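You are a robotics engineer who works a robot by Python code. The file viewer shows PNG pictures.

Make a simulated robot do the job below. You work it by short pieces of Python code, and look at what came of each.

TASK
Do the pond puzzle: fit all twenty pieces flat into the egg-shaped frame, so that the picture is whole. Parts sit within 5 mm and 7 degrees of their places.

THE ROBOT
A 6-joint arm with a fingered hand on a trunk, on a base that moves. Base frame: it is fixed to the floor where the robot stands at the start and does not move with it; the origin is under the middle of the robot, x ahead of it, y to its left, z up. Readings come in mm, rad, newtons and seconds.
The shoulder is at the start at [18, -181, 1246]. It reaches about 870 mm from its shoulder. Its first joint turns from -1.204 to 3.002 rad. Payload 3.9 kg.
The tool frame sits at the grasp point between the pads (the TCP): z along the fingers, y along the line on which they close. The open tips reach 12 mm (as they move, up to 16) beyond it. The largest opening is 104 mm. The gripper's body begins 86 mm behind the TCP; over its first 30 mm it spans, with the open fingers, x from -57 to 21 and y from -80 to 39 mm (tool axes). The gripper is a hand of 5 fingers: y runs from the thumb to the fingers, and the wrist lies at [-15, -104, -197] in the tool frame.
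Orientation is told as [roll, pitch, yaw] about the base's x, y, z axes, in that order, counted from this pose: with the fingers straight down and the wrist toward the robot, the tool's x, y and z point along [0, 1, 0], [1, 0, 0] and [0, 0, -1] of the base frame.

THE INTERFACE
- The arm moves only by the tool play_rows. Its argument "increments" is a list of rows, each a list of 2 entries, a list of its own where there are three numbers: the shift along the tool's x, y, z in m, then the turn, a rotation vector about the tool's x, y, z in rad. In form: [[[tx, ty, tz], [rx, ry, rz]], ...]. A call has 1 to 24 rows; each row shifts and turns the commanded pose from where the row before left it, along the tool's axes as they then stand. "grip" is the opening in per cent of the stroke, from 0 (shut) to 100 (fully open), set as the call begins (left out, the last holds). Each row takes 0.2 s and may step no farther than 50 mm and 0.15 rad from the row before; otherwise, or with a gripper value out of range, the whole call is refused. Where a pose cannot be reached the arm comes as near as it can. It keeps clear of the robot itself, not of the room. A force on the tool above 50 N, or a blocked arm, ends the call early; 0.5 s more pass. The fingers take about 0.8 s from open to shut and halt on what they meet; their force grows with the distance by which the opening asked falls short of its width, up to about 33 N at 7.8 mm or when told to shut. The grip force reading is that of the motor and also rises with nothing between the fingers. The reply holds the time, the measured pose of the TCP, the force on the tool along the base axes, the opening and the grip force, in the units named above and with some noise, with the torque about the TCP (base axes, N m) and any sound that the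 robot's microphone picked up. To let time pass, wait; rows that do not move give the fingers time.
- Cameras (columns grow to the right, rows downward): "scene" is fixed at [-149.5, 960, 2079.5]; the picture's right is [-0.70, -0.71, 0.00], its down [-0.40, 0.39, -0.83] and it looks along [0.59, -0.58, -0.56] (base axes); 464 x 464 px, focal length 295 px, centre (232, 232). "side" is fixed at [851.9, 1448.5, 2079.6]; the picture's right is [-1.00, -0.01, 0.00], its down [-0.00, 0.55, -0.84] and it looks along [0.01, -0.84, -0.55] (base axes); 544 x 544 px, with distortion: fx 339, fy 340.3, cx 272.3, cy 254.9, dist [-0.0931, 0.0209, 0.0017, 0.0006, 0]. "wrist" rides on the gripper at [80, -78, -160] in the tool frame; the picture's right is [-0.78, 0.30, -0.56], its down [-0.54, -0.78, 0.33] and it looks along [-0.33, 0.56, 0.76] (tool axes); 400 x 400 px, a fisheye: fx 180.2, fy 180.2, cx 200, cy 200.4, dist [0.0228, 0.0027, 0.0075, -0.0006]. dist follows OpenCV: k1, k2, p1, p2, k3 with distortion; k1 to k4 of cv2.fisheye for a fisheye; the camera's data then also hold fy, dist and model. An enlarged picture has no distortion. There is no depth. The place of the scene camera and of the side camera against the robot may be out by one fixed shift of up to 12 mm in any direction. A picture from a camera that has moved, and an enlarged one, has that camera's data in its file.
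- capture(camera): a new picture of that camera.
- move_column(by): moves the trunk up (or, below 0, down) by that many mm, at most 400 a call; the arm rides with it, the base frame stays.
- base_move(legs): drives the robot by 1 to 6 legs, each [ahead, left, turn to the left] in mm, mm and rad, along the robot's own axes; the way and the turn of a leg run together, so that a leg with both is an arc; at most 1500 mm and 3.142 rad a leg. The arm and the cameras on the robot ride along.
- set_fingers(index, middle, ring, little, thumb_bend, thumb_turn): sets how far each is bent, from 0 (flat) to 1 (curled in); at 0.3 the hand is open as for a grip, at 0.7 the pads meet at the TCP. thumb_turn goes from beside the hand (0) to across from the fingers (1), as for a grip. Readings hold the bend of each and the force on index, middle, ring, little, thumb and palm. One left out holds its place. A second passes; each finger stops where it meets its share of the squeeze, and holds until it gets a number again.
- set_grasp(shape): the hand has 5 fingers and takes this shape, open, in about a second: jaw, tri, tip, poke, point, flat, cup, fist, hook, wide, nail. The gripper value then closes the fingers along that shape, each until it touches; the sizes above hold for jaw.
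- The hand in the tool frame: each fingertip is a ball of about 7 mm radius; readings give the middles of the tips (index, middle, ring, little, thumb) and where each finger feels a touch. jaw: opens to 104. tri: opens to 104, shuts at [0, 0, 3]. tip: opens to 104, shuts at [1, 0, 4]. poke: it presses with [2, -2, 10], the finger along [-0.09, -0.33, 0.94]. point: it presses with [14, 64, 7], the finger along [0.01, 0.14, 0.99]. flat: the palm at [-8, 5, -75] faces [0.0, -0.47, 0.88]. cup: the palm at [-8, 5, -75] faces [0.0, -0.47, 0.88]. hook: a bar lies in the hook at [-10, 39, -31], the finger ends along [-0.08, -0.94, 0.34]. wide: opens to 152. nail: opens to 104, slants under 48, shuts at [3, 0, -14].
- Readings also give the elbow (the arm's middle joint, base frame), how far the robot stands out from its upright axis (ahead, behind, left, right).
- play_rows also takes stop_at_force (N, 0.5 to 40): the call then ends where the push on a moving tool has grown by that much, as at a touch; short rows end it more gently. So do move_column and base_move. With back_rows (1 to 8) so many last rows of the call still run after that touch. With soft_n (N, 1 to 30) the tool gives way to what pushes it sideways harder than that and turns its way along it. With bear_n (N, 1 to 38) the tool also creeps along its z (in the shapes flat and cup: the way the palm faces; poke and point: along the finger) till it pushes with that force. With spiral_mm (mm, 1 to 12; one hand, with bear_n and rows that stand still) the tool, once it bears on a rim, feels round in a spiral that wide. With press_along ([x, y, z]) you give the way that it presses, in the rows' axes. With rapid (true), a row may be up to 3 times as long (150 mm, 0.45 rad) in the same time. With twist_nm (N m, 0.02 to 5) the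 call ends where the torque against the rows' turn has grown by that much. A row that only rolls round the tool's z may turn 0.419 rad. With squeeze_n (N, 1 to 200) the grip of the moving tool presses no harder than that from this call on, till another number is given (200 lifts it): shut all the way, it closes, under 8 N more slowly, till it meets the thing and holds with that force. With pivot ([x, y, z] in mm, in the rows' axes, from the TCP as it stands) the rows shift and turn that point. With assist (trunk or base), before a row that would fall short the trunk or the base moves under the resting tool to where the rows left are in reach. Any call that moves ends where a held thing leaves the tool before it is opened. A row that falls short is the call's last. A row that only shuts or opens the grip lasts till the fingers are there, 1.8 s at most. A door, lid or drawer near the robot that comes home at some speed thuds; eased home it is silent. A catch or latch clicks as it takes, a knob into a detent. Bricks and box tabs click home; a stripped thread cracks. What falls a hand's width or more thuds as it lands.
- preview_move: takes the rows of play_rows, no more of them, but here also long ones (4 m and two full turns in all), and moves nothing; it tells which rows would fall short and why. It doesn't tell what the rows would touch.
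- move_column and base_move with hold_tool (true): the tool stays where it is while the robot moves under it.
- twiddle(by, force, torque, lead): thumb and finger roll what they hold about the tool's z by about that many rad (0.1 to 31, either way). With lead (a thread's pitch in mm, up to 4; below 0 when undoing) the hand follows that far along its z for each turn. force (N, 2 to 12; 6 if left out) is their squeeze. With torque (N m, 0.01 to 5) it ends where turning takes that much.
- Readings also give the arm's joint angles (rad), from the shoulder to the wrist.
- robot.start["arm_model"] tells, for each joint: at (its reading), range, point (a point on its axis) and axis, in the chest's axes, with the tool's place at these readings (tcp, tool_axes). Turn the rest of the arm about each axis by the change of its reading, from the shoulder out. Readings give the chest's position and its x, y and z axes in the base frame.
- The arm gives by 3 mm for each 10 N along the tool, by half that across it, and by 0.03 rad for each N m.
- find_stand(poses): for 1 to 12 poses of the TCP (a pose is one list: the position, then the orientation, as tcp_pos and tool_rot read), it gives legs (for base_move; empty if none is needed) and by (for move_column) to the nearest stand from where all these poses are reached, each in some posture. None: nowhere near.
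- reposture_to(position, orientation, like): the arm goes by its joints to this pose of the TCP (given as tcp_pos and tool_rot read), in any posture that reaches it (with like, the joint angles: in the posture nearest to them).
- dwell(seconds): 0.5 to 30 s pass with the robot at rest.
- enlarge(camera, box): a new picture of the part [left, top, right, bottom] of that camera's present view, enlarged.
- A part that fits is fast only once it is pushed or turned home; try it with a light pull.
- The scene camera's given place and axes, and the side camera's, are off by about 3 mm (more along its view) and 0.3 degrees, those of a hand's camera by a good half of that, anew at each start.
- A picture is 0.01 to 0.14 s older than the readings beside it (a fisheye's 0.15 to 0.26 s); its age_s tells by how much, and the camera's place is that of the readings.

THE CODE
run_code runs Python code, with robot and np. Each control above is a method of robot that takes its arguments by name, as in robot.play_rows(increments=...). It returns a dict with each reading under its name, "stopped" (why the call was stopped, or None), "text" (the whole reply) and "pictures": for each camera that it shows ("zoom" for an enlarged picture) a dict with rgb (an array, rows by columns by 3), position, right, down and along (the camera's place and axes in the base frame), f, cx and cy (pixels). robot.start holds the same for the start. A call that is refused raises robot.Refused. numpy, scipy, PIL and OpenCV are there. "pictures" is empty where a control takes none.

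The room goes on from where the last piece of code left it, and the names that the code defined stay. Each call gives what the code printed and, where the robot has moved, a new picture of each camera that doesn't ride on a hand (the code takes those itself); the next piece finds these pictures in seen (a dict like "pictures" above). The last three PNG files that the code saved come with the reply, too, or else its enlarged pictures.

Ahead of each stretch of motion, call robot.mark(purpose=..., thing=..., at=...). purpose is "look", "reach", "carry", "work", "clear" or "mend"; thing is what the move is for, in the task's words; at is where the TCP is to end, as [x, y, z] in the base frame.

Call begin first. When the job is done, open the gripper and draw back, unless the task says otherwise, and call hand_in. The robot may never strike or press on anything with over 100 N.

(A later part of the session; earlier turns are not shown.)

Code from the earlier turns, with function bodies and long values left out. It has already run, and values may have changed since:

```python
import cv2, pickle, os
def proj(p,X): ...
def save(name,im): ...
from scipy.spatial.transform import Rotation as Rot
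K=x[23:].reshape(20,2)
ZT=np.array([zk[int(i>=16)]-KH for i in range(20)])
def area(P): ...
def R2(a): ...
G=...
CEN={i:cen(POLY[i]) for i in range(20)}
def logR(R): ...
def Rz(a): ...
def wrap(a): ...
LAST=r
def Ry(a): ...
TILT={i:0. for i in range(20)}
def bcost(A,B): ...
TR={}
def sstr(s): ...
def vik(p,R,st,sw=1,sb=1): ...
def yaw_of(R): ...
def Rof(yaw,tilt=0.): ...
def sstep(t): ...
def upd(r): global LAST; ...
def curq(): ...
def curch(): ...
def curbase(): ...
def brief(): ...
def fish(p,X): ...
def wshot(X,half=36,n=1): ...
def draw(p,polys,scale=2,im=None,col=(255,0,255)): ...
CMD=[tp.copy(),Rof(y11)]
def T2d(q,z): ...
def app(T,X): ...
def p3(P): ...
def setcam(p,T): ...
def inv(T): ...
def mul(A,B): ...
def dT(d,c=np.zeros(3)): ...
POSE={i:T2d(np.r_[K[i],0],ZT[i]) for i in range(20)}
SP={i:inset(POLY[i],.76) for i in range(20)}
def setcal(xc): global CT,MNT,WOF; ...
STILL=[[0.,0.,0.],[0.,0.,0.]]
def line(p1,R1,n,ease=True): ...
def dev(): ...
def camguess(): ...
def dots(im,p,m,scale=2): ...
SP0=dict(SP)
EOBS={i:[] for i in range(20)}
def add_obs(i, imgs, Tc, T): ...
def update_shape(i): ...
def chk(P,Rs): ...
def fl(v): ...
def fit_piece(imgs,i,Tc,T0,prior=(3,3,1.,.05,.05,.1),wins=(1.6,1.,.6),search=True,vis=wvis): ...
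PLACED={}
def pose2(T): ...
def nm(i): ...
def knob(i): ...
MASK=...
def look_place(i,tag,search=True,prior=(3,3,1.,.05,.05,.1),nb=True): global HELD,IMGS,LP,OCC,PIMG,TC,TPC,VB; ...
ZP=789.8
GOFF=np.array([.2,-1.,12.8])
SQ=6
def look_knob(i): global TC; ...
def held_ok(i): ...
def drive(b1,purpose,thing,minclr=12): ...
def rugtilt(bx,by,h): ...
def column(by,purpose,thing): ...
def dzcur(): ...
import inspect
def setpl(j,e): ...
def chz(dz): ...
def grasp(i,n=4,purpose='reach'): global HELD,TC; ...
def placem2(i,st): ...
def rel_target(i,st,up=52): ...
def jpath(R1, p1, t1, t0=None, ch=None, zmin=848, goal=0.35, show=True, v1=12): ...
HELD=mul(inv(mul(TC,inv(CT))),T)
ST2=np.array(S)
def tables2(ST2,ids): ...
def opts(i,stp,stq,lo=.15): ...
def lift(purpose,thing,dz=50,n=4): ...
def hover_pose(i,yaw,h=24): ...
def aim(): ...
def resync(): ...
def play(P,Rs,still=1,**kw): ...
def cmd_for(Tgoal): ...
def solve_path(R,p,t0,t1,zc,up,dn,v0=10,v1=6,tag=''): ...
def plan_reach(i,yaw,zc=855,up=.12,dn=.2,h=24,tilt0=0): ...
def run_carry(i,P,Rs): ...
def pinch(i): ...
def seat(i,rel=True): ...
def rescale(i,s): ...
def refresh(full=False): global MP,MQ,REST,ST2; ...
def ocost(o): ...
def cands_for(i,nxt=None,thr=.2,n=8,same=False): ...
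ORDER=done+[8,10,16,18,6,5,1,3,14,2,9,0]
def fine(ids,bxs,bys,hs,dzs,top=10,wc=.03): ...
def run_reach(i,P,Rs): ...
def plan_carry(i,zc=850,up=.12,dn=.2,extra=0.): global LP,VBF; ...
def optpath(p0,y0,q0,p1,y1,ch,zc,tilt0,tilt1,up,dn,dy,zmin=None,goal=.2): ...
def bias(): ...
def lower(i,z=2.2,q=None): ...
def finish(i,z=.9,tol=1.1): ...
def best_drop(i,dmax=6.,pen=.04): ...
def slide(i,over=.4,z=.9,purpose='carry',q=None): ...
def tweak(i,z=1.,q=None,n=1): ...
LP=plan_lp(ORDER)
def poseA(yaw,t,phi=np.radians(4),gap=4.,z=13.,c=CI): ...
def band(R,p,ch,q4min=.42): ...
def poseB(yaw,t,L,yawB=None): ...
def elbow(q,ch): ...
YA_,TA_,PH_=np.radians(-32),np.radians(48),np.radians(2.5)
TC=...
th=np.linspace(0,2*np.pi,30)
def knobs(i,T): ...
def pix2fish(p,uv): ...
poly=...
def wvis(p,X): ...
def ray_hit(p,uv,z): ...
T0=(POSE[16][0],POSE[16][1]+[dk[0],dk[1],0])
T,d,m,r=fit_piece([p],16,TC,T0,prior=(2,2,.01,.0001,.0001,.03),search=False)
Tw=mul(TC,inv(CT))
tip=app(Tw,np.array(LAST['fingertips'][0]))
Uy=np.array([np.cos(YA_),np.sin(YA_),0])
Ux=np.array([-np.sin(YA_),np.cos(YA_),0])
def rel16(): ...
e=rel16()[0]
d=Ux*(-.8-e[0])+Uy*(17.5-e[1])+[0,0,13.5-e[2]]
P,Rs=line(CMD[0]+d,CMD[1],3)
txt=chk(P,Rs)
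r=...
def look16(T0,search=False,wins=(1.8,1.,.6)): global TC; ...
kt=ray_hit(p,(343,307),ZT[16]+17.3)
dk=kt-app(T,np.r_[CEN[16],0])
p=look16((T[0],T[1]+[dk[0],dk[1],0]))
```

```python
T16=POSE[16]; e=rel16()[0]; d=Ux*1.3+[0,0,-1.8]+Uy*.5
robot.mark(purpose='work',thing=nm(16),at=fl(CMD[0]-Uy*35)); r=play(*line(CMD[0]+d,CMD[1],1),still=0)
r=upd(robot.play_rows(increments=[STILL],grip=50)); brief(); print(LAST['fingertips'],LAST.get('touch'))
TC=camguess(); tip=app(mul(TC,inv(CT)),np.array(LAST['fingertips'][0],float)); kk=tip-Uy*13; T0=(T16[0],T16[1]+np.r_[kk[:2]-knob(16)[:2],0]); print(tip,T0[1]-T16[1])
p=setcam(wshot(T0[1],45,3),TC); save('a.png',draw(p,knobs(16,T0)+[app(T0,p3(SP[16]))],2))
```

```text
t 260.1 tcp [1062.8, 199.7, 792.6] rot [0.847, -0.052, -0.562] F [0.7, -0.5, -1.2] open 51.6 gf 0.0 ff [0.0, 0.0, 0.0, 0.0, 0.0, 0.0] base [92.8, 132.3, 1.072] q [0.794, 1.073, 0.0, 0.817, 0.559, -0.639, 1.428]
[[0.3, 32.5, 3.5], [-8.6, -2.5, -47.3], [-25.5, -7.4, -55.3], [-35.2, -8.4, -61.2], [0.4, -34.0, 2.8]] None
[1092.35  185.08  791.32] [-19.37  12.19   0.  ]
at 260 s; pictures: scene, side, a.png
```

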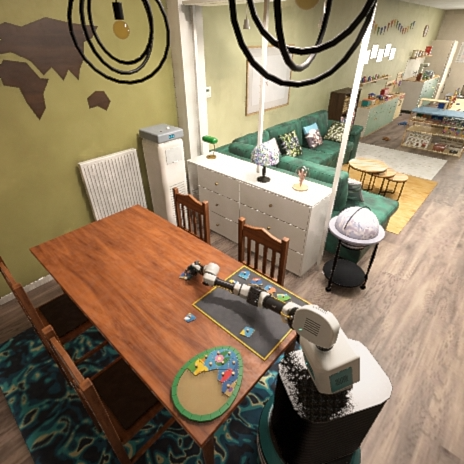

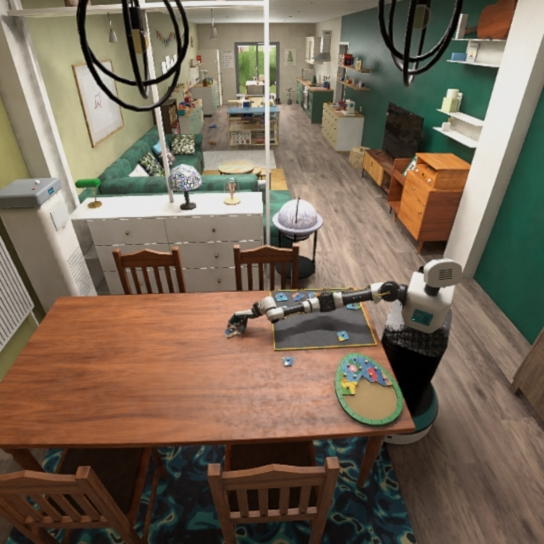

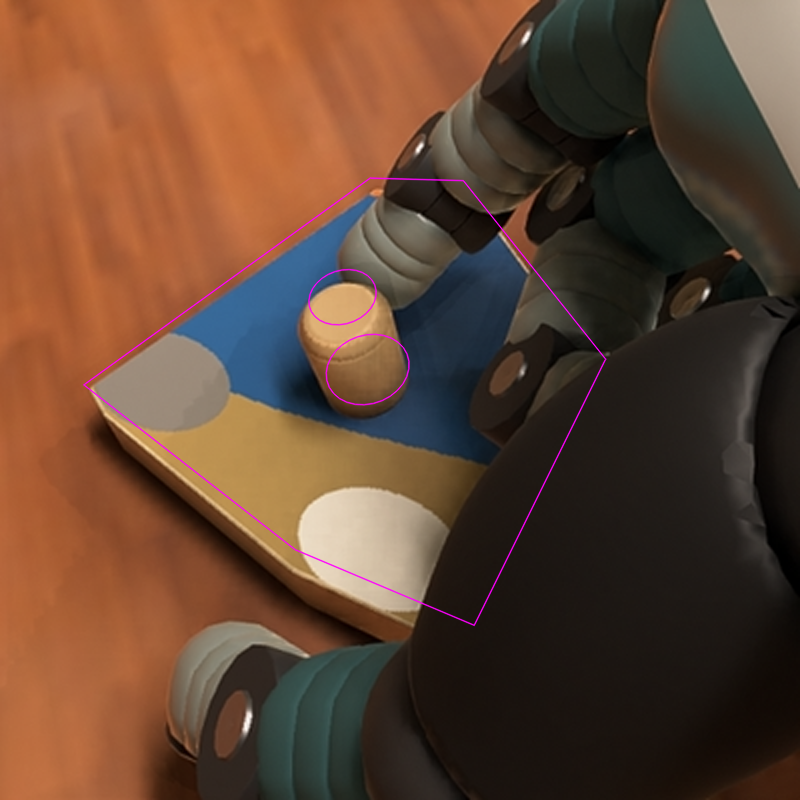

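```python
kt=ray_hit(p,(341,312),ZT[16]+17.3); dk=kt-app(T0,np.r_[CEN[16],0]); T1=mul(dT(np.r_[dk[:2],0,0,0,np.radians(-2)],T0[1]),T0)
p=look16(T1); print(np.degrees(wrap(pose2(POSE[16])[2]-pose2(T16)[2])))
ch=curch()
for L in (35,50,65):
    for tB in (28,33,38):
        for yb in (-32,-40):
            R,p_=poseB(YA_,np.radians(tB),L,np.radians(yb)); o,i_,m,q=band(R,p_,ch); o2=band(R,p_+[0,0,70],chz(dzcur()+70))[0]
            print(L,tB,yb,o,i_,m[:2],elbow(q,ch).round(),'outer after trunk +70:',o2)
```

```text
fit [ 0.21 -0.26] 0.2 74 {0, 5} 0.043 knob [1078.8   192.42  780.9 ] index/thumb (across, along, up) [[1.0, 15.4, 10.4], [0.9, -51.1, 7.5]]
-1.83458220946015
35 28 -32 -3.0 -60.0 [0.29 0.09] [593. 174. 954.] outer after trunk +70: -24.0
35 28 -40 -3.0 -60.0 [0.3  0.13] [590. 183. 948.] outer after trunk +70: -24.0
35 33 -32 6.0 -60.0 [0.58 0.3 ] [587. 138. 912.] outer after trunk +70: -15.0
35 33 -40 6.0 -60.0 [0.59 0.35] [585. 148. 905.] outer after trunk +70: -12.0
35 38 -32 12.0 -51.0 [0.72 0.34] [582. 108. 895.] outer after trunk +70: -6.0
35 38 -40 15.0 -57.0 [0.74 0.4 ] [580. 118. 887.] outer after trunk +70: -3.0
50 28 -32 9.0 -60.0 [0.62 0.38] [586. 145. 908.] outer after trunk +70: -12.0
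50 28 -40 9.0 -60.0 [0.6  0.41] [584. 159. 907.] outer after trunk +70: -12.0
50 33 -32 18.0 -54.0 [0.77 0.41] [581. 114. 892.] outer after trunk +70: -3.0
50 33 -40 18.0 -60.0 [0.76 0.47] [580. 128. 887.] outer after trunk +70: -3.0
50 38 -32 24.0 -42.0 [0.87 0.39] [576.  86. 885.] outer after trunk +70: 6.0
50 38 -40 27.0 -51.0 [0.87 0.46] [575.  99. 877.] outer after trunk +70: 6.0
65 28 -32 21.0 -60.0 [0.79 0.48] [581. 125. 891.] outer after trunk +70: 0.0
65 28 -40 18.0 -60.0 [0.76 0.53] [580. 142. 889.] outer after trunk +70: -3.0
65 33 -32 30.0 -48.0 [0.9  0.46] [577.  95. 883.] outer after trunk +70: 9.0
65 33 -40 30.0 -57.0 [0.89 0.53] [575. 112. 877.] outer after trunk +70: 9.0
65 38 -32 36.0 -36.0 [0.99 0.41] [572.  67. 881.] outer after trunk +70: 18.0
65 38 -40 39.0 -45.0 [0.97 0.48] [571.  83. 872.] outer after trunk +70: 18.0
at 260 s; pictures: a.png
```

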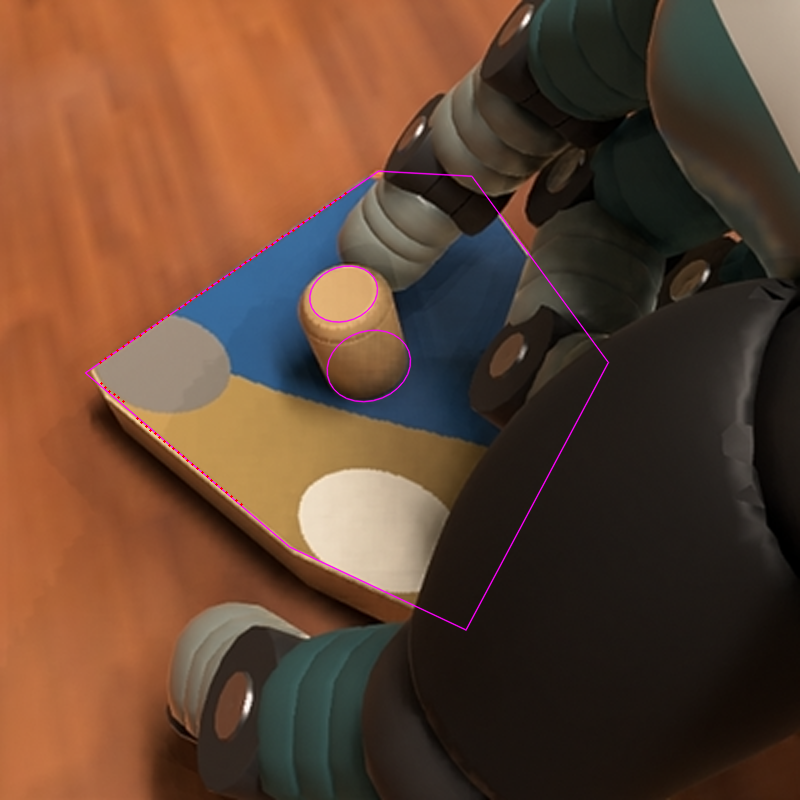

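```python
TILT[16]=np.radians(29); L=62.; e=rel16(); c=np.array([0,0,3.7])
R1=Rof(YA_,TILT[16]); a0=CMD[0]+CMD[1]@c; up0=(e[0,2]+e[4,2])/2
a1=a0-Uy*(L+e[0,1]-13-11.5)-Ux*e[0,0]*.8+[0,0,11.3-up0]
n=8; t=np.arange(1,n+1)/n; s=.5*sstep(t)+.5*t; w=logR(CMD[1].T@R1)
Rs=np.array([CMD[1]@Rot.from_rotvec(w*a).as_matrix() for a in s]); A=a0+(a1-a0)*s[:,None]
A[:,2]=a0[2]+(a1-a0)[2]*np.minimum(1,t*4); A[:,:2]+=(-Ux*e[0,0]*.8)[:2]*(np.minimum(1,t*4)-s)[:,None]
P=A-Rs@c; txt=chk(P,Rs); print(txt, [band(Rs[k_],P[k_],ch)[:2] for k_ in (1,3,5,7)])
T16=POSE[16]
if txt.startswith('every'):
    robot.mark(purpose='work',thing=nm(16),at=fl(P[-1])); r=play(P,Rs,still=1,grip=27,stop_at_force=5); brief(); print(LAST['fingertips'],LAST.get('touch'),LAST['elbow'])
    TC=camguess(); tip=app(mul(TC,inv(CT)),np.array(LAST['fingertips'][0],float)); kk=tip-Uy*13.5; T0=(T16[0],T16[1]+np.r_[kk[:2]-knob(16)[:2],0]); print(tip,T0[1]-T16[1])
    p=setcam(wshot(T0[1],45,3),TC); save('a.png',draw(p,knobs(16,T0)+[app(T0,p3(SP[16]))],2))
```

```text
every row is in reach
fingertips at the last pose, as now bent (base frame): [[1047.0, 213.0, 793.0], [1000.0, 204.0, 833.0], [987.0, 191.0, 832.0], [978.0, 181.0, 832.0], [990.0, 247.0, 794.0]] [(np.float64(18.0), np.float64(-42.0)), (np.float64(24.0), np.float64(-42.0)), (np.float64(27.0), np.float64(-48.0)), (np.float64(27.0), np.float64(-54.0))]
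t 262.7 tcp [1018.0, 227.9, 797.9] rot [0.511, -0.003, -0.556] F [-0.6, -0.3, -0.6] open 26.2 gf 0.1 ff [0.0, 0.0, 0.1, 0.1, 0.1, 0.0] base [92.8, 132.3, 1.072] q [0.941, 1.004, 0.0, 0.944, 0.368, -1.129, 1.312]
[[1.2, 21.3, 3.4], [-10.0, -3.8, -46.9], [-25.5, -7.4, -55.3], [-35.3, -8.8, -61.0], [0.2, -22.4, 3.0]] None [597.8, 105.1, 870.7]
[1038.11  219.45  794.72] [-52.14  34.18   0.  ]
at 263 s; pictures: scene, side, a.png
```

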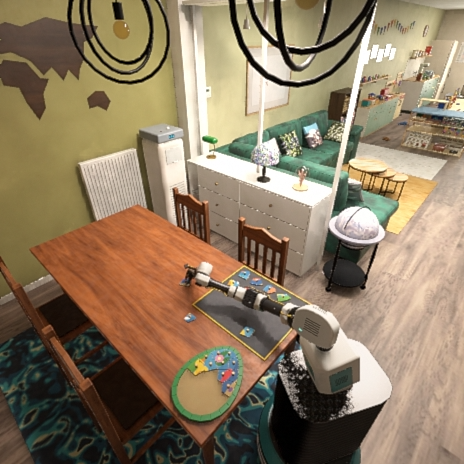

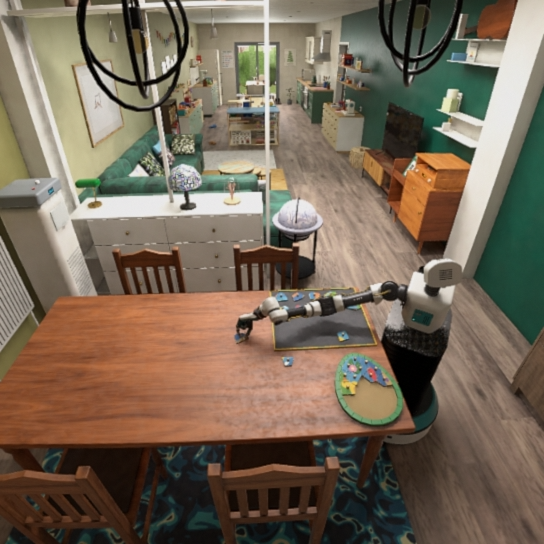

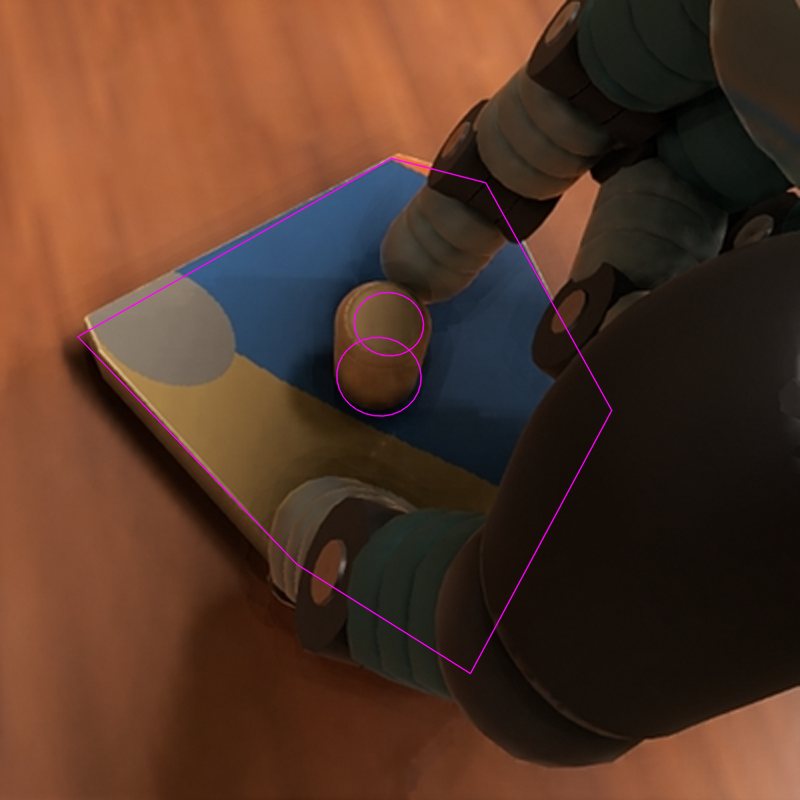

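```python
p=look16(mul(dT(np.r_[0,0,0,0,0,np.radians(-1)],T0[1]),T0),wins=(2.2,1.4,.9,.6))
_lk=look_knob
def look_knob(i):
    global TC
    if i!=16: return _lk(i)
    p=look16(POSE[16]); return None,p,None
src=inspect.getsource(_lk)
Tw=mul(TC,inv(CT)); print(app(inv(Tw),knob(16)+[0,0,9.3]))
GS=inspect.getsource(fit_piece); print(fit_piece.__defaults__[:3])
```

```text
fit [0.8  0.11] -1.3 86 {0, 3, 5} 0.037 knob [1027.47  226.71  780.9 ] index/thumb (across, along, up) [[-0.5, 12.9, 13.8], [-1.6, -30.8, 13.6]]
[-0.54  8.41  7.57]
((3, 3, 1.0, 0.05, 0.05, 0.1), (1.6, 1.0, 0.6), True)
at 263 s; pictures: a.png
```

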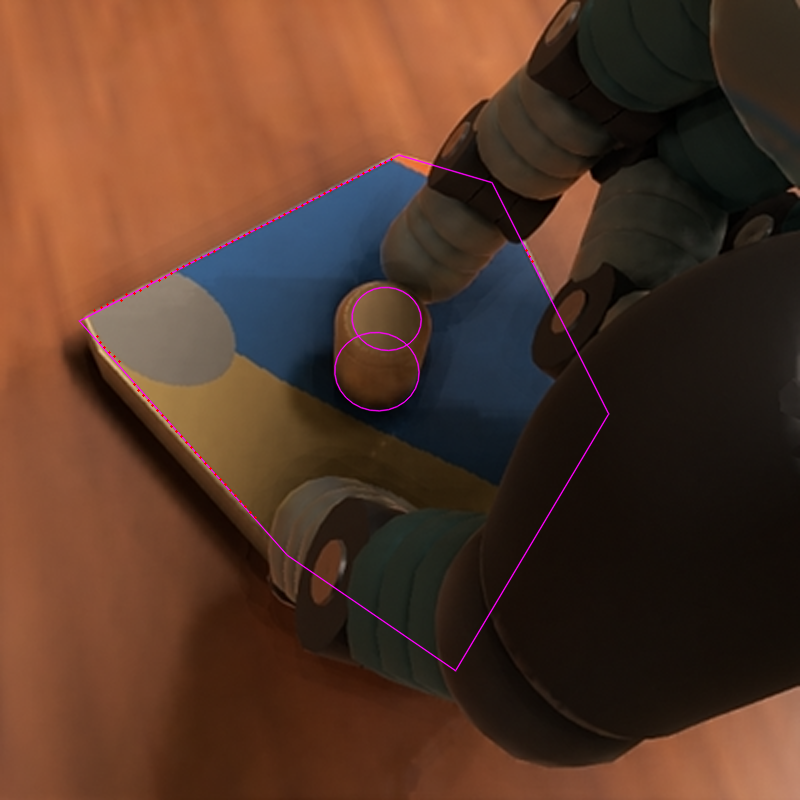

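```python
ok=grasp(16,n=2); print(ok,dev()); print(app(HELD,np.r_[CEN[16],9.3]))
```

```text
fit [0.84 0.91] -0.1 97 {0, 1, 3, 5} 0.062 knob [1028.31  227.62  780.9 ] index/thumb (across, along, up) [[0.6, 22.4, 7.5], [-0.6, -21.3, 7.3]]
   before closing: knob off the pinch (across, along, down) [ 0.27 -0.08 -2.41] tips [ 1.2 21.3  3.4] [  0.2 -22.4   3. ]
fit [ 0.41 -0.82] -0.1 99 {0, 1, 3, 5} 0.046 knob [1028.72  226.8   780.9 ] index/thumb (across, along, up) [[0.7, 21.6, 10.9], [-0.6, -22.0, 10.7]]
   before closing: knob off the pinch (across, along, down) [0.22 0.65 0.99] tips [ 1.2 21.3  3.4] [  0.2 -22.4   3. ]
t 266.4 tcp [1027.4, 224.0, 794.3] rot [0.511, -0.001, -0.556] F [0.3, -0.6, 0.0] open 7.0 gf 6.0 ff [5.8, 0.0, 0.0, 0.0, 5.5, 0.0] base [92.8, 132.3, 1.072] q [1.019, 0.981, 0.0, 0.85, 0.335, -1.093, 1.253]
tips [0.7, 10.5, 4.4] [0.1, -10.3, 3.0] touch [[2.2, 6.6, 3.9], None, None, None, [2.0, -6.0, 4.2]]
   in hand: moved [ 0.79  1.81 -2.67] [ 2.64 -5.27  1.5 ] 100 0.05 knob at pinch height [-0.42 -1.13  7.4 ]
True [ 0.37 -0.1  -0.17  3.59 -3.42  2.51]
[-0.42 -1.13  7.4 ]
at 266 s; pictures: scene, side, a.png, b.png
```

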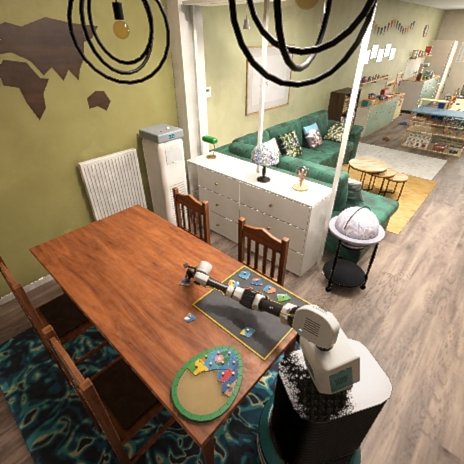

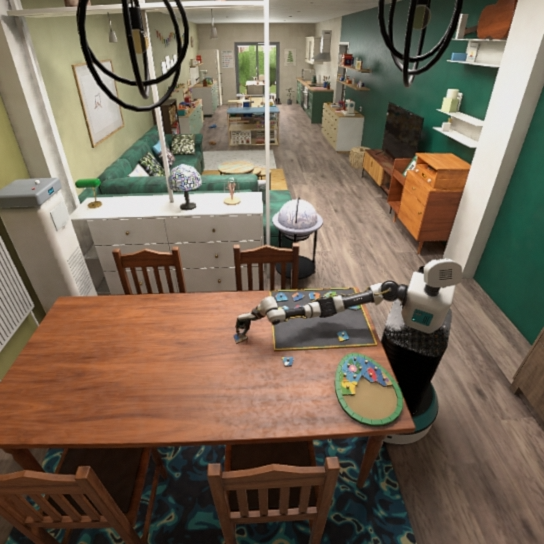

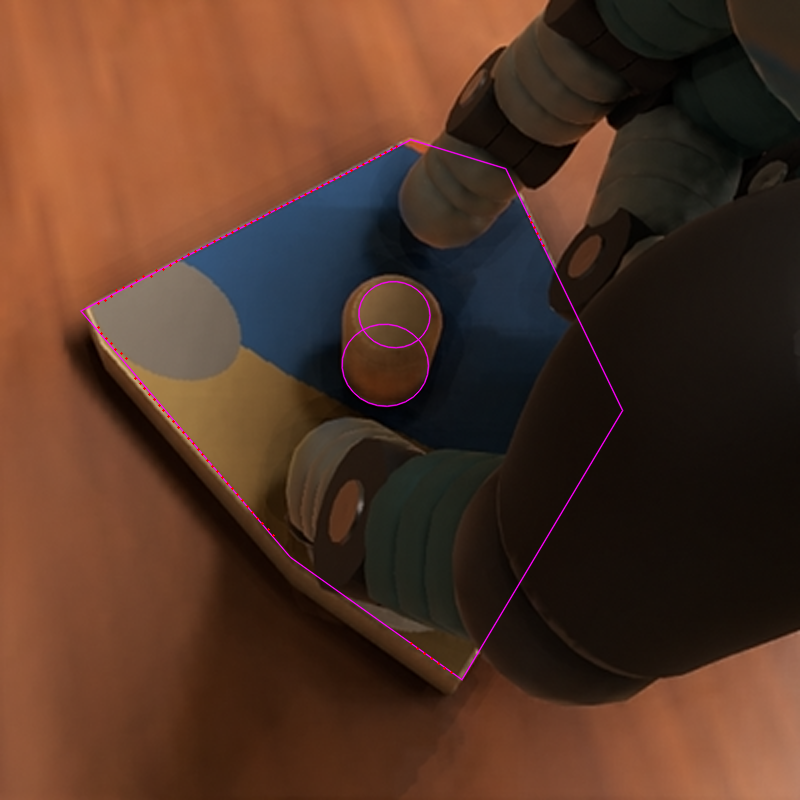

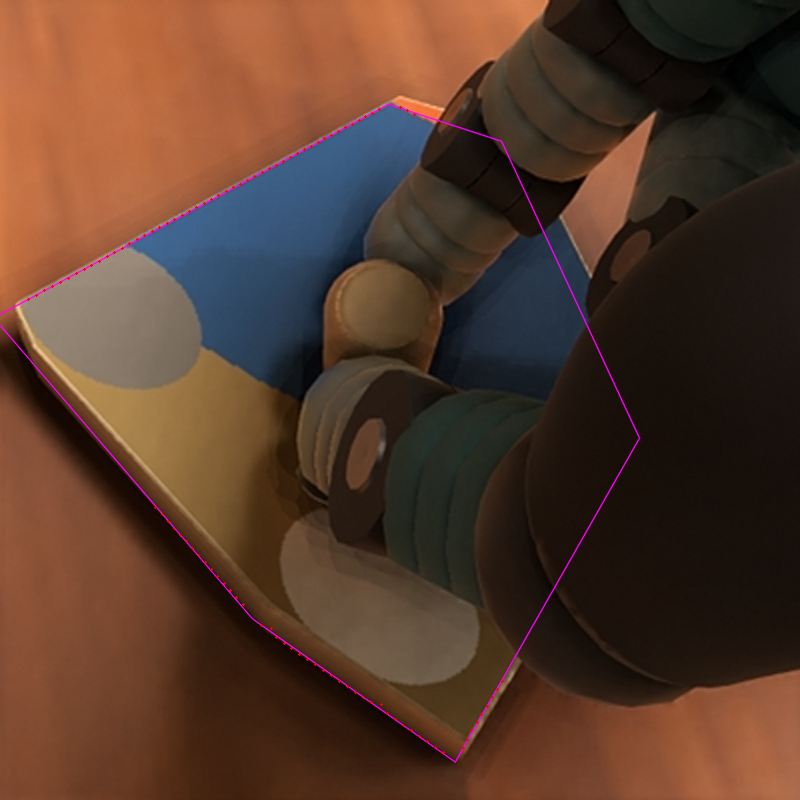

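```python
p=setcam(wshot(POSE[16][1],42,3),TC); Tw=mul(TC,inv(CT))
T,d,m,r=fit_piece([p],16,TC,POSE[16],prior=(3,3,.3,.01,.01,.1),search=False,wins=(1.8,1.2,.7)); print(d[:3],np.degrees(d[3:]),len(r),set(m['k']),np.median(np.abs(r)))
HELD=mul(inv(Tw),T); print('knob at pinch height',app(HELD,np.r_[CEN[16],9.3]),app(HELD,np.r_[CEN[16],10.5]))
ft=np.array(LAST['fingertips'],float); C=[app(Tw,ft[j])+6.5*(np.cos(th)[:,None]*np.array(p['right'])+np.sin(th)[:,None]*np.array(p['down'])) for j in (0,4)]
save('a.png',dots(draw(p,knobs(16,T)+[app(T,p3(SP[16]))]+C,2),p,m))
w=robot.capture(camera='wrist'); print({k:w[k] for k in ('opening','fingertips','touch','finger forces','bend') if k in w})
```

```text
[ 2.03  0.16 -1.12] [-1.29 -0.01  0.65] 111 {np.int64(0), np.int64(1), np.int64(2), np.int64(3), np.int64(5)} 0.05046227641482659
knob at pinch height [0.57 1.18 6.13] [1.17 1.17 5.1 ]
{}
at 266 s; pictures: a.png
```

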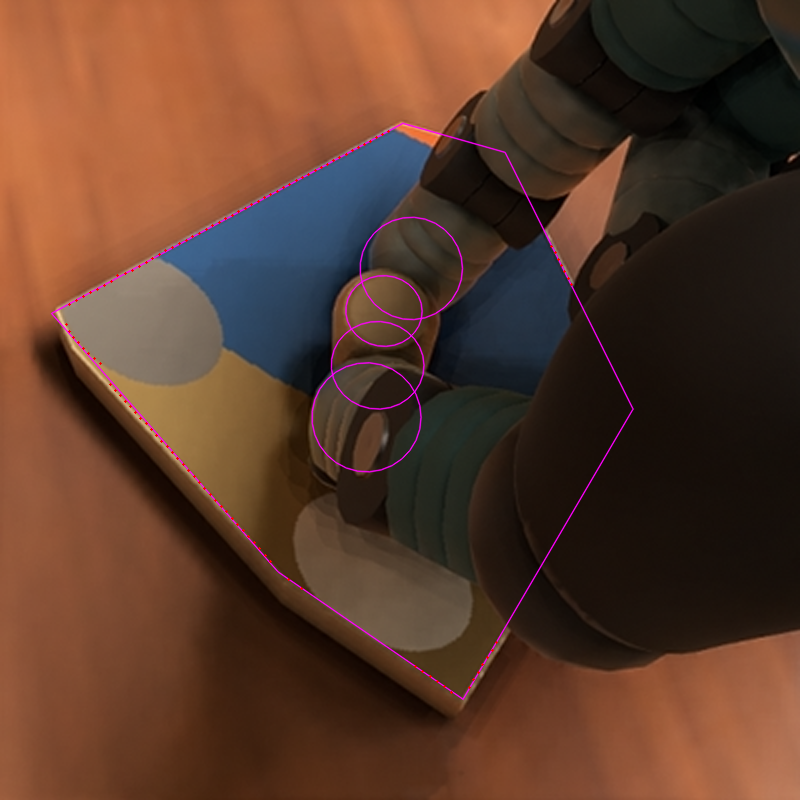

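```python
robot.mark(purpose='mend',thing=nm(16),at=fl(CMD[0]+Ux*2.5))
r=upd(robot.play_rows(increments=[STILL],grip=24)); p=look16(T2d(pose2(T),ZT[16]))
def off16():
    Tw=mul(TC,inv(CT)); return (Tw[0]@Ry(-TILT[16])).T@(knob(16)+[0,0,9.3]-app(Tw,np.r_[GOFF[:2],3.5]))
kk=off16(); print(kk)
d=Ux*(kk[0]+1.1)+Uy*(kk[1]-.8)+[0,0,-.5*kk[2]]; r=play(*line(CMD[0]+d,CMD[1],1),still=1); p=look16(POSE[16]); print(off16(),dev())
```

```text
fit [-0.6  -0.44] 0.1 92 {0, 1, 3, 5} 0.066 knob [1030.15  226.52  780.9 ] index/thumb (across, along, up) [[-0.5, 19.0, 8.7], [-2.3, -21.6, 10.0]]
[0.98 1.63 0.59]
fit [-0.82  2.16] -0.3 98 {0, 1, 3, 5} 0.051 knob [1029.33  228.68  780.9 ] index/thumb (across, along, up) [[-0.1, 19.2, 9.3], [-0.6, -20.5, 10.6]]
[-0.62  0.45  1.18] [-0.33  1.38  1.03  2.53 -5.11  2.51]
at 269 s; pictures: scene, side, a.png
```

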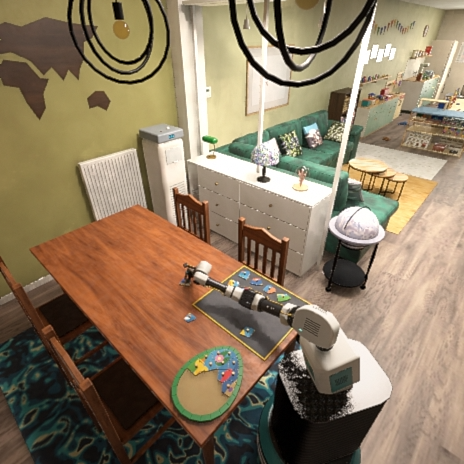

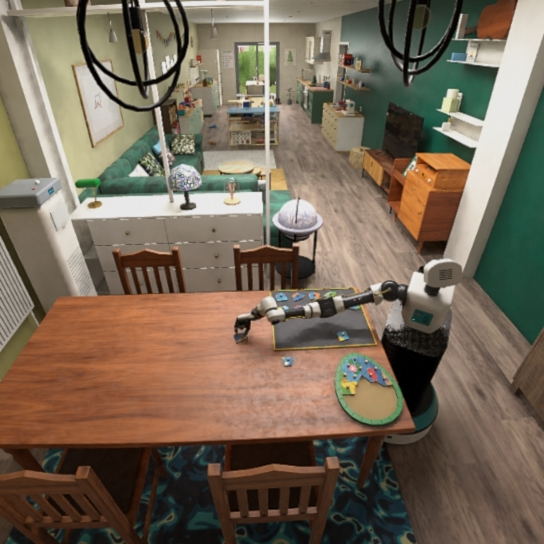

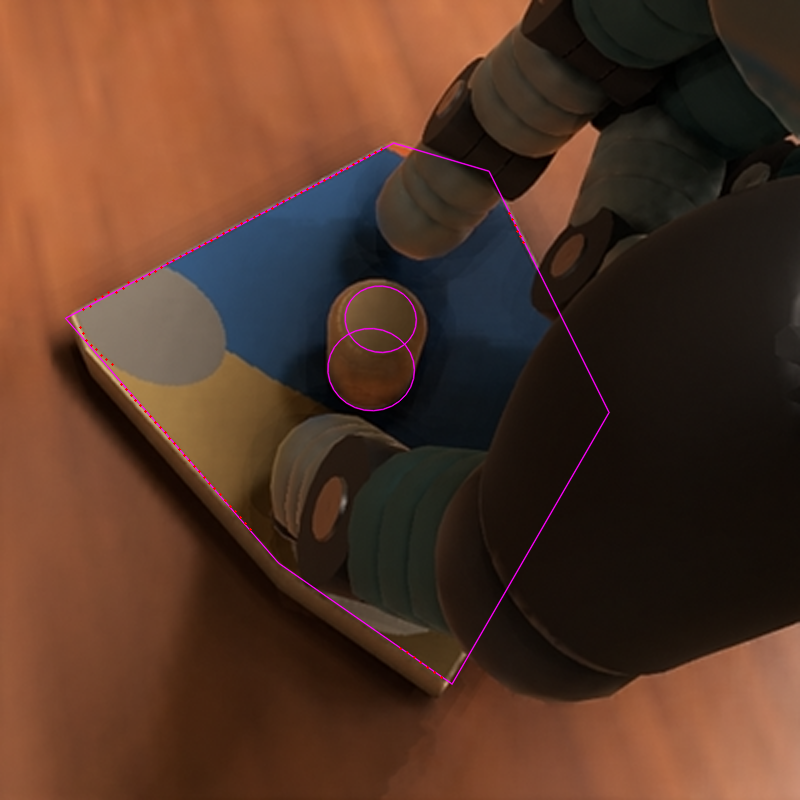

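```python
for _ in range(2): EOBS[16]=[]; POSE[16]=add_obs(16,[p],TC,POSE[16]); update_shape(16)
print('shape change',np.abs(SP[16]-SP0[16]).max().round(2),np.sqrt(area(SP[16])/area(SP0[16])))
upd(robot.play_rows(increments=[STILL],grip=0,squeeze_n=SQ)); brief(); print(LAST['fingertips'][0],LAST['fingertips'][4],LAST.get('touch'))
p=setcam(wshot(POSE[16][1],42,3),TC); Tw=mul(TC,inv(CT))
T,d,m,r=fit_piece([p],16,TC,POSE[16],prior=(3,3,.3,.01,.01,.1),search=False,wins=(1.8,1.2,.7)); print(d[:3],np.degrees(d[3:]),len(r),set(m['k']),np.median(np.abs(r)))
HELD=mul(inv(Tw),T); pinch(16)
save('a.png',dots(draw(p,knobs(16,T)+[app(T,p3(SP[16]))],2),p,m))
look_knob=_lk
R,pp=mul(T2d(LP[16]['drop'],ZP),inv(HELD)); print('place yaw',np.degrees(yaw_of(R@Ry(-TILT[16]))),pp)
```

```text
shape change 0.58 0.9956090835356389
t 269.6 tcp [1028.4, 227.1, 795.0] rot [0.51, -0.004, -0.553] F [-0.7, -1.1, -0.7] open 5.5 gf 5.9 ff [5.8, 0.0, 0.1, 0.0, 5.6, 0.0] base [92.8, 132.3, 1.072] q [1.047, 0.97, 0.0, 0.824, 0.319, -1.087, 1.239]
[0.8, 9.9, 4.0] [0.2, -13.7, 2.6] [[0.5, 5.3, 3.9], None, None, None, [-0.1, -7.6, 3.0]]
[-0.32  0.26 -0.8 ] [-0.24 -0.07  2.15] 107 {np.int64(0), np.int64(1), np.int64(2), np.int64(3), np.int64(5)} 0.034471921929702276
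   knob in pinch [-1.2  -0.98  5.  ] tips mid [ 0.5 -1.9  3.3] open 5.5 dev [-0.43  1.68  0.83]
place yaw 22.255194167623134 [353.76 558.81 804.04]
at 270 s; pictures: scene, side, a.png
```

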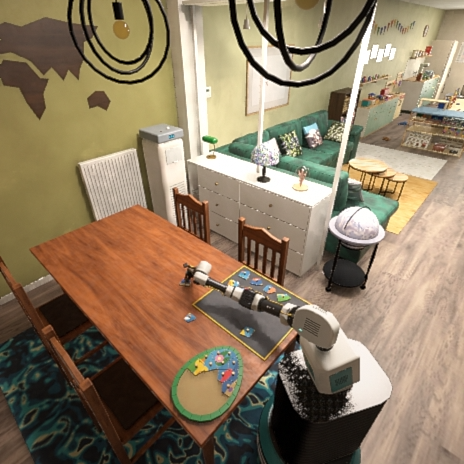

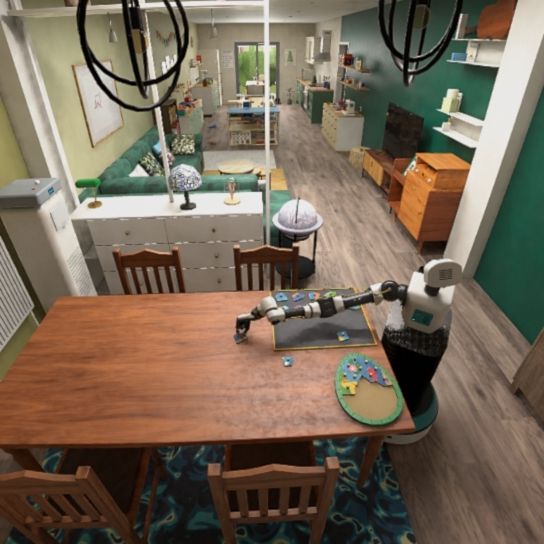

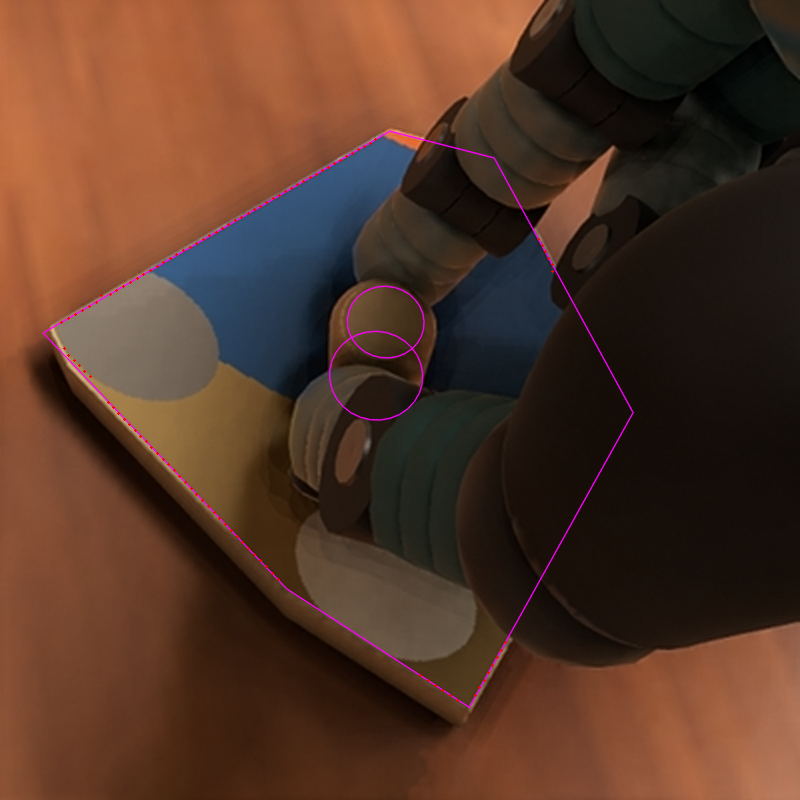

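```python
def rest_value(rest):
    v=np.zeros(len(ST2))
    for b in rest[::-1]: v=(TR[b]+v[None]).min(1)
    return v
def place_stands(i,n=10,thr=.2):
    R,p=mul(T2d(LP[i]['drop'],ZP),inv(HELD)); p=p-[.5,2.7,0]; M=[]
    for st in ST2:
        m=vik(np.array([p,p+[0,0,55]]),np.array([R,R]),tuple(st))[1]; m[:,1]-=.13; M.append(m.min())
    M=np.array(M); v=rest_value([j for j in ORDER if j not in PLACED and j!=i]); c=bcost(np.r_[curbase(),dzcur()][None],ST2)[0]
    tot=np.where(M>thr,c+v+5*np.clip(.36-M,0,None),1e3)
    for k in np.argsort(tot)[:n]: print(round(tot[k],2),sstr(ST2[k]),round(M[k],2),'rug',round(rugtilt(*ST2[k][:3])[1]),'own cost',round(c[k],1))
place_stands(16)
```

```text
19.48 ( -82  200  80   26) 0.43 rug -44 own cost 3.2
19.68 ( -20  250  80   26) 0.29 rug 21 own cost 3.1
19.75 (-144  150  80   26) 0.58 rug -109 own cost 3.3
19.75 (-141  100  80   26) 0.42 rug -109 own cost 3.3
19.8 (-147  200  80   26) 0.38 rug -109 own cost 3.3
19.85 ( -59  100  93   26) 0.49 rug -51 own cost 3.3
19.9 (-135    0  80   26) 0.39 rug -109 own cost 3.4
19.91 (-138   50  80   26) 0.34 rug -109 own cost 3.3
19.93 ( -56   50  93   26) 0.48 rug -51 own cost 3.4
19.98 (-163  250  65   26) 0.35 rug -110 own cost 3.1
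at 270 s; pictures: none, as the robot has not moved
```

```python
ch=curch(); DZN=26.
for d in ([-55,0,30],[-60,20,30],[-65,40,35],[-70,40,45],[-58,10,45]):
    p=CMD[0]+d; b0=band(CMD[1],p,ch); P=np.array([CMD[0]+[0,0,7],CMD[0]+np.array(d)*[.15,.15,.55],CMD[0]+np.array(d)*[.55,.55,.85],CMD[0]+np.array(d)*[.9,.9,.98],p])
    print(d,b0[:2],elbow(b0[3],ch).round(),[band(CMD[1],p+[0,0,z-dzcur()],chz(z))[0] for z in (-100,DZN)],chk(P,np.array([CMD[1]]*5)).split('\n')[0][:80])
print(elbow(curq(),ch),LAST['elbow'])
```

```text
[-55, 0, 30] (np.float64(60.0), np.float64(-9.0)) [571.  24. 913.] [np.float64(36.0), np.float64(15.0)] would fall short: row 4, 5 (row 4: the arm can't take that pose from this postur
[-60, 20, 30] (np.float64(60.0), np.float64(-21.0)) [571.  48. 892.] [np.float64(36.0), np.float64(15.0)] every row is in reach
[-65, 40, 35] (np.float64(60.0), np.float64(-33.0)) [572.  73. 879.] [np.float64(36.0), np.float64(15.0)] every row is in reach
[-70, 40, 45] (np.float64(60.0), np.float64(-27.0)) [573.  67. 884.] [np.float64(42.0), np.float64(21.0)] every row is in reach
[-58, 10, 45] (np.float64(60.0), np.float64(-12.0)) [573.  38. 906.] [np.float64(39.0), np.float64(18.0)] would fall short: row 5 (row 5: the arm can't take that pose from this posture; 
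[580.98 126.82 891.8 ] [600.7, 127.2, 877.4]
at 270 s; pictures: scene, side
```

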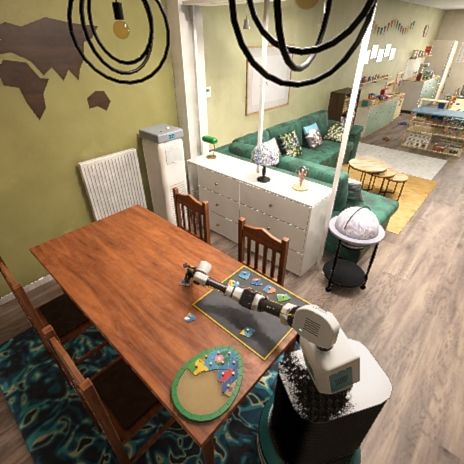

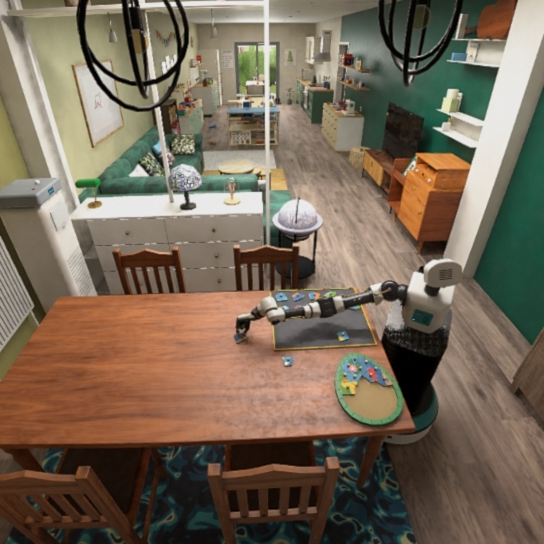

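```python
d=np.array([-62,30,33.]); P=np.array([CMD[0]+[0,0,7],CMD[0]+d*[.15,.15,.55],CMD[0]+d*[.55,.55,.85],CMD[0]+d*[.9,.9,.98],CMD[0]+d]); Rs=np.array([CMD[1]]*5)
assert chk(P,Rs).startswith('every')
robot.mark(purpose='carry',thing=nm(16),at=fl(P[-1])); r=play(P,Rs,still=0); brief(); print(LAST['elbow'])
if held_ok(16):
    r=column(DZN-dzcur(),'carry',nm(16)); brief(); print(held_ok(16),dev(),LAST['fingertips'][0],LAST['fingertips'][4],LAST.get('touch'))
    STQ=(-85,195,np.radians(80),dzcur()); print(placem2(16,STQ))
    R1,p1=rel_target(16,STQ,up=55); print(p1)
    P,Rs,ok=jpath(R1,p1,TILT[16],goal=.45); print(ok,P.round()[::2])
```

```text
t 271.1 tcp [966.0, 255.7, 827.1] rot [0.511, -0.004, -0.554] F [0.1, 0.5, -0.4] open 4.4 gf 5.8 ff [6.5, 0.0, 0.0, 0.0, 6.4, 0.0] base [92.8, 132.3, 1.072] q [0.677, 1.127, 0.0, 1.342, 0.483, -1.309, 1.585]
[592.5, 52.0, 870.9]
column 257.0 tcp [967.1, 257.5, 1086.6] [0.52, -0.012, -0.555] cmd-expected [-0.14  0.3   0.13] cmd-read [   0.14   -0.3  -257.13] travel [-376.0, 81.0] q [0.918, 0.782, 0.0, 0.822, 0.07, -1.161, 1.307]
t 274.8 tcp [967.1, 257.5, 1086.6] rot [0.52, -0.012, -0.555] F [-0.1, 0.3, 0.1] open 4.5 gf 6.0 ff [6.5, 0.1, 0.0, 0.0, 6.5, 0.0] base [92.8, 132.3, 1.072] q [0.918, 0.782, 0.0, 0.822, 0.07, -1.161, 1.307]
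True [  0.41   1.78   2.3    5.44 -17.65   3.84] [2.1, 10.1, 5.1] [1.4, -13.2, 3.2] [[2.0, 5.7, 4.9], None, None, None, [1.1, -7.5, 2.4]]
(array([0.54, 0.6 , 0.42, 1.05, 9.  ]), array([-0.2 ,  0.37,  0.  ,  1.82, -0.11, -0.91,  1.43]))
[599.51 333.12 876.39]
path margin [0.52 0.57 0.66 1.32 9.  ] bend [[10.0, 10.3, -5.1, -0.1], [13.1, 12.5, -0.7, -0.0]] rows 14 turn 36 q [-0.22  0.49  0.    2.   -0.   -1.09  1.47] every row is in reach
True [[ 955.  261. 1075.]
 [ 914.  279. 1044.]
 [ 848.  302. 1002.]
 [ 777.  319.  962.]
 [ 704.  329.  925.]
 [ 646.  333.  897.]
 [ 610.  333.  881.]]
at 275 s; pictures: scene, side
```

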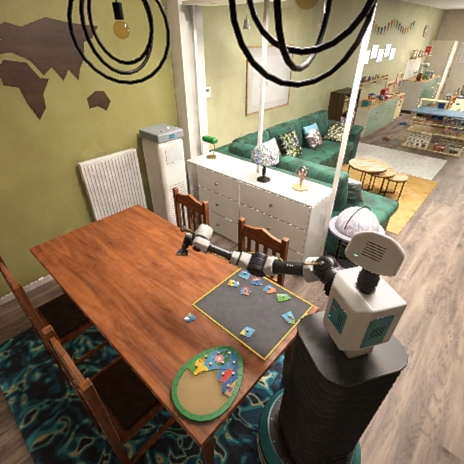

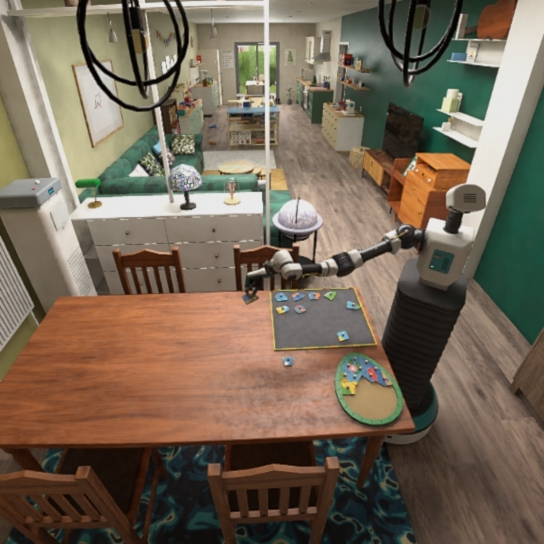

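```python
def held_ok(i):
    ft=np.array(LAST['fingertips'],float); return np.linalg.norm(ft[0]-ft[4])>18.5 and min(LAST['finger forces'][0],LAST['finger forces'][4])>1.5
def planar(b0,b1): return (Rz(b1[2]-b0[2]),np.r_[np.array(b1[:2])-R2(b1[2]-b0[2])@np.array(b0[:2]),0])
def rel_target(i,st,up=52):
    R,p=mul(T2d(LP[i]['drop'],ZP+up),inv(HELD)); return mul(planar(st,curbase()),(R,p-bias()))
R1,p1=rel_target(16,STQ,up=58); print(p1)
P,Rs,ok=jpath(R1,p1,TILT[16],goal=.45)
if ok:
    robot.mark(purpose='carry',thing=nm(16),at=fl(np.r_[G[16][:2],803])); r=play(P,Rs,still=0); brief(); print(dev(),held_ok(16))
    if not r['stopped'] and held_ok(16):
        ok=drive(STQ,'carry',nm(16)); print(resync()); brief(); print(held_ok(16),dev())
        _fp=fit_piece
        look_place(16,'high',search=False,nb=True); pinch(16)
```

```text
[623.27 334.96 862.24]
path margin [0.62 0.63 0.71 1.35 9.  ] bend [[11.4, 10.3, -4.6, -0.1], [10.3, 10.9, -0.9, -0.0]] rows 13 turn 36 q [-0.18  0.51  0.    1.9   0.03 -1.02  1.46] every row is in reach
t 278.4 tcp [624.2, 334.9, 860.8] rot [0.516, -0.004, 0.062] F [0.9, -0.4, 0.5] open 4.5 gf 6.2 ff [6.4, 0.1, 0.1, 0.0, 6.4, 0.1] base [92.8, 132.3, 1.072] q [-0.185, 0.51, 0.0, 1.899, 0.024, -1.014, 1.471]
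[ 0.93 -0.06 -1.44  2.64 -4.39 -2.16] True
drive [  0.45 189.36   0.32] clear table/legs [29. 88.] tcp y range 335.0 556.0 z 861.0
landed [-85.8  196.3    1.39] off [-0.8  1.3 -0.3] clear [219. 274.] dev [ 3.25  4.4  -5.34  0.74 -3.52  2.83]
[-1.2  -0.88  0.91]
t 280.7 tcp [357.6, 559.5, 856.9] rot [0.513, -0.003, 0.386] F [-0.1, 0.1, -0.3] open 3.8 gf 6.2 ff [6.7, 0.0, 0.0, 0.0, 6.8, 0.0] base [-85.8, 196.3, 1.391] q [-0.215, 0.468, 0.0, 1.981, -0.04, -1.059, 1.464]
True [ 2.05  3.53 -4.43 -0.18 -0.28  0.37]
[high] cam fit [-0.76 -0.3   0.34] [209, 329, 157] 0.067 | vis-cmd [ 2.75  5.63 -4.72] [ 5.5  5.2 -2.1] F [-0.1, 0.1, -0.3] ff 6.7 6.8
   neighbours moved  8:[ 0.16 -0.36  0.33](54,0.05)
   slip [-0.68  0.13  1.52] [-0.05  0.34 -1.99] 110 5 0.027 | z 54.09 tilt [ 0.44 -0.33] vs drop [ 3.72  3.57 -2.76] vs fin [ 5.92  5.77 -3.23] gaps {8: 4.51, -1: 5.69}
   knob in pinch [-0.13 -1.51  3.86] tips mid [ 1.   -2.55  4.3 ] open 3.8 dev [ 2.05  3.53 -4.43]
at 281 s; pictures: scene, side, a.png
```

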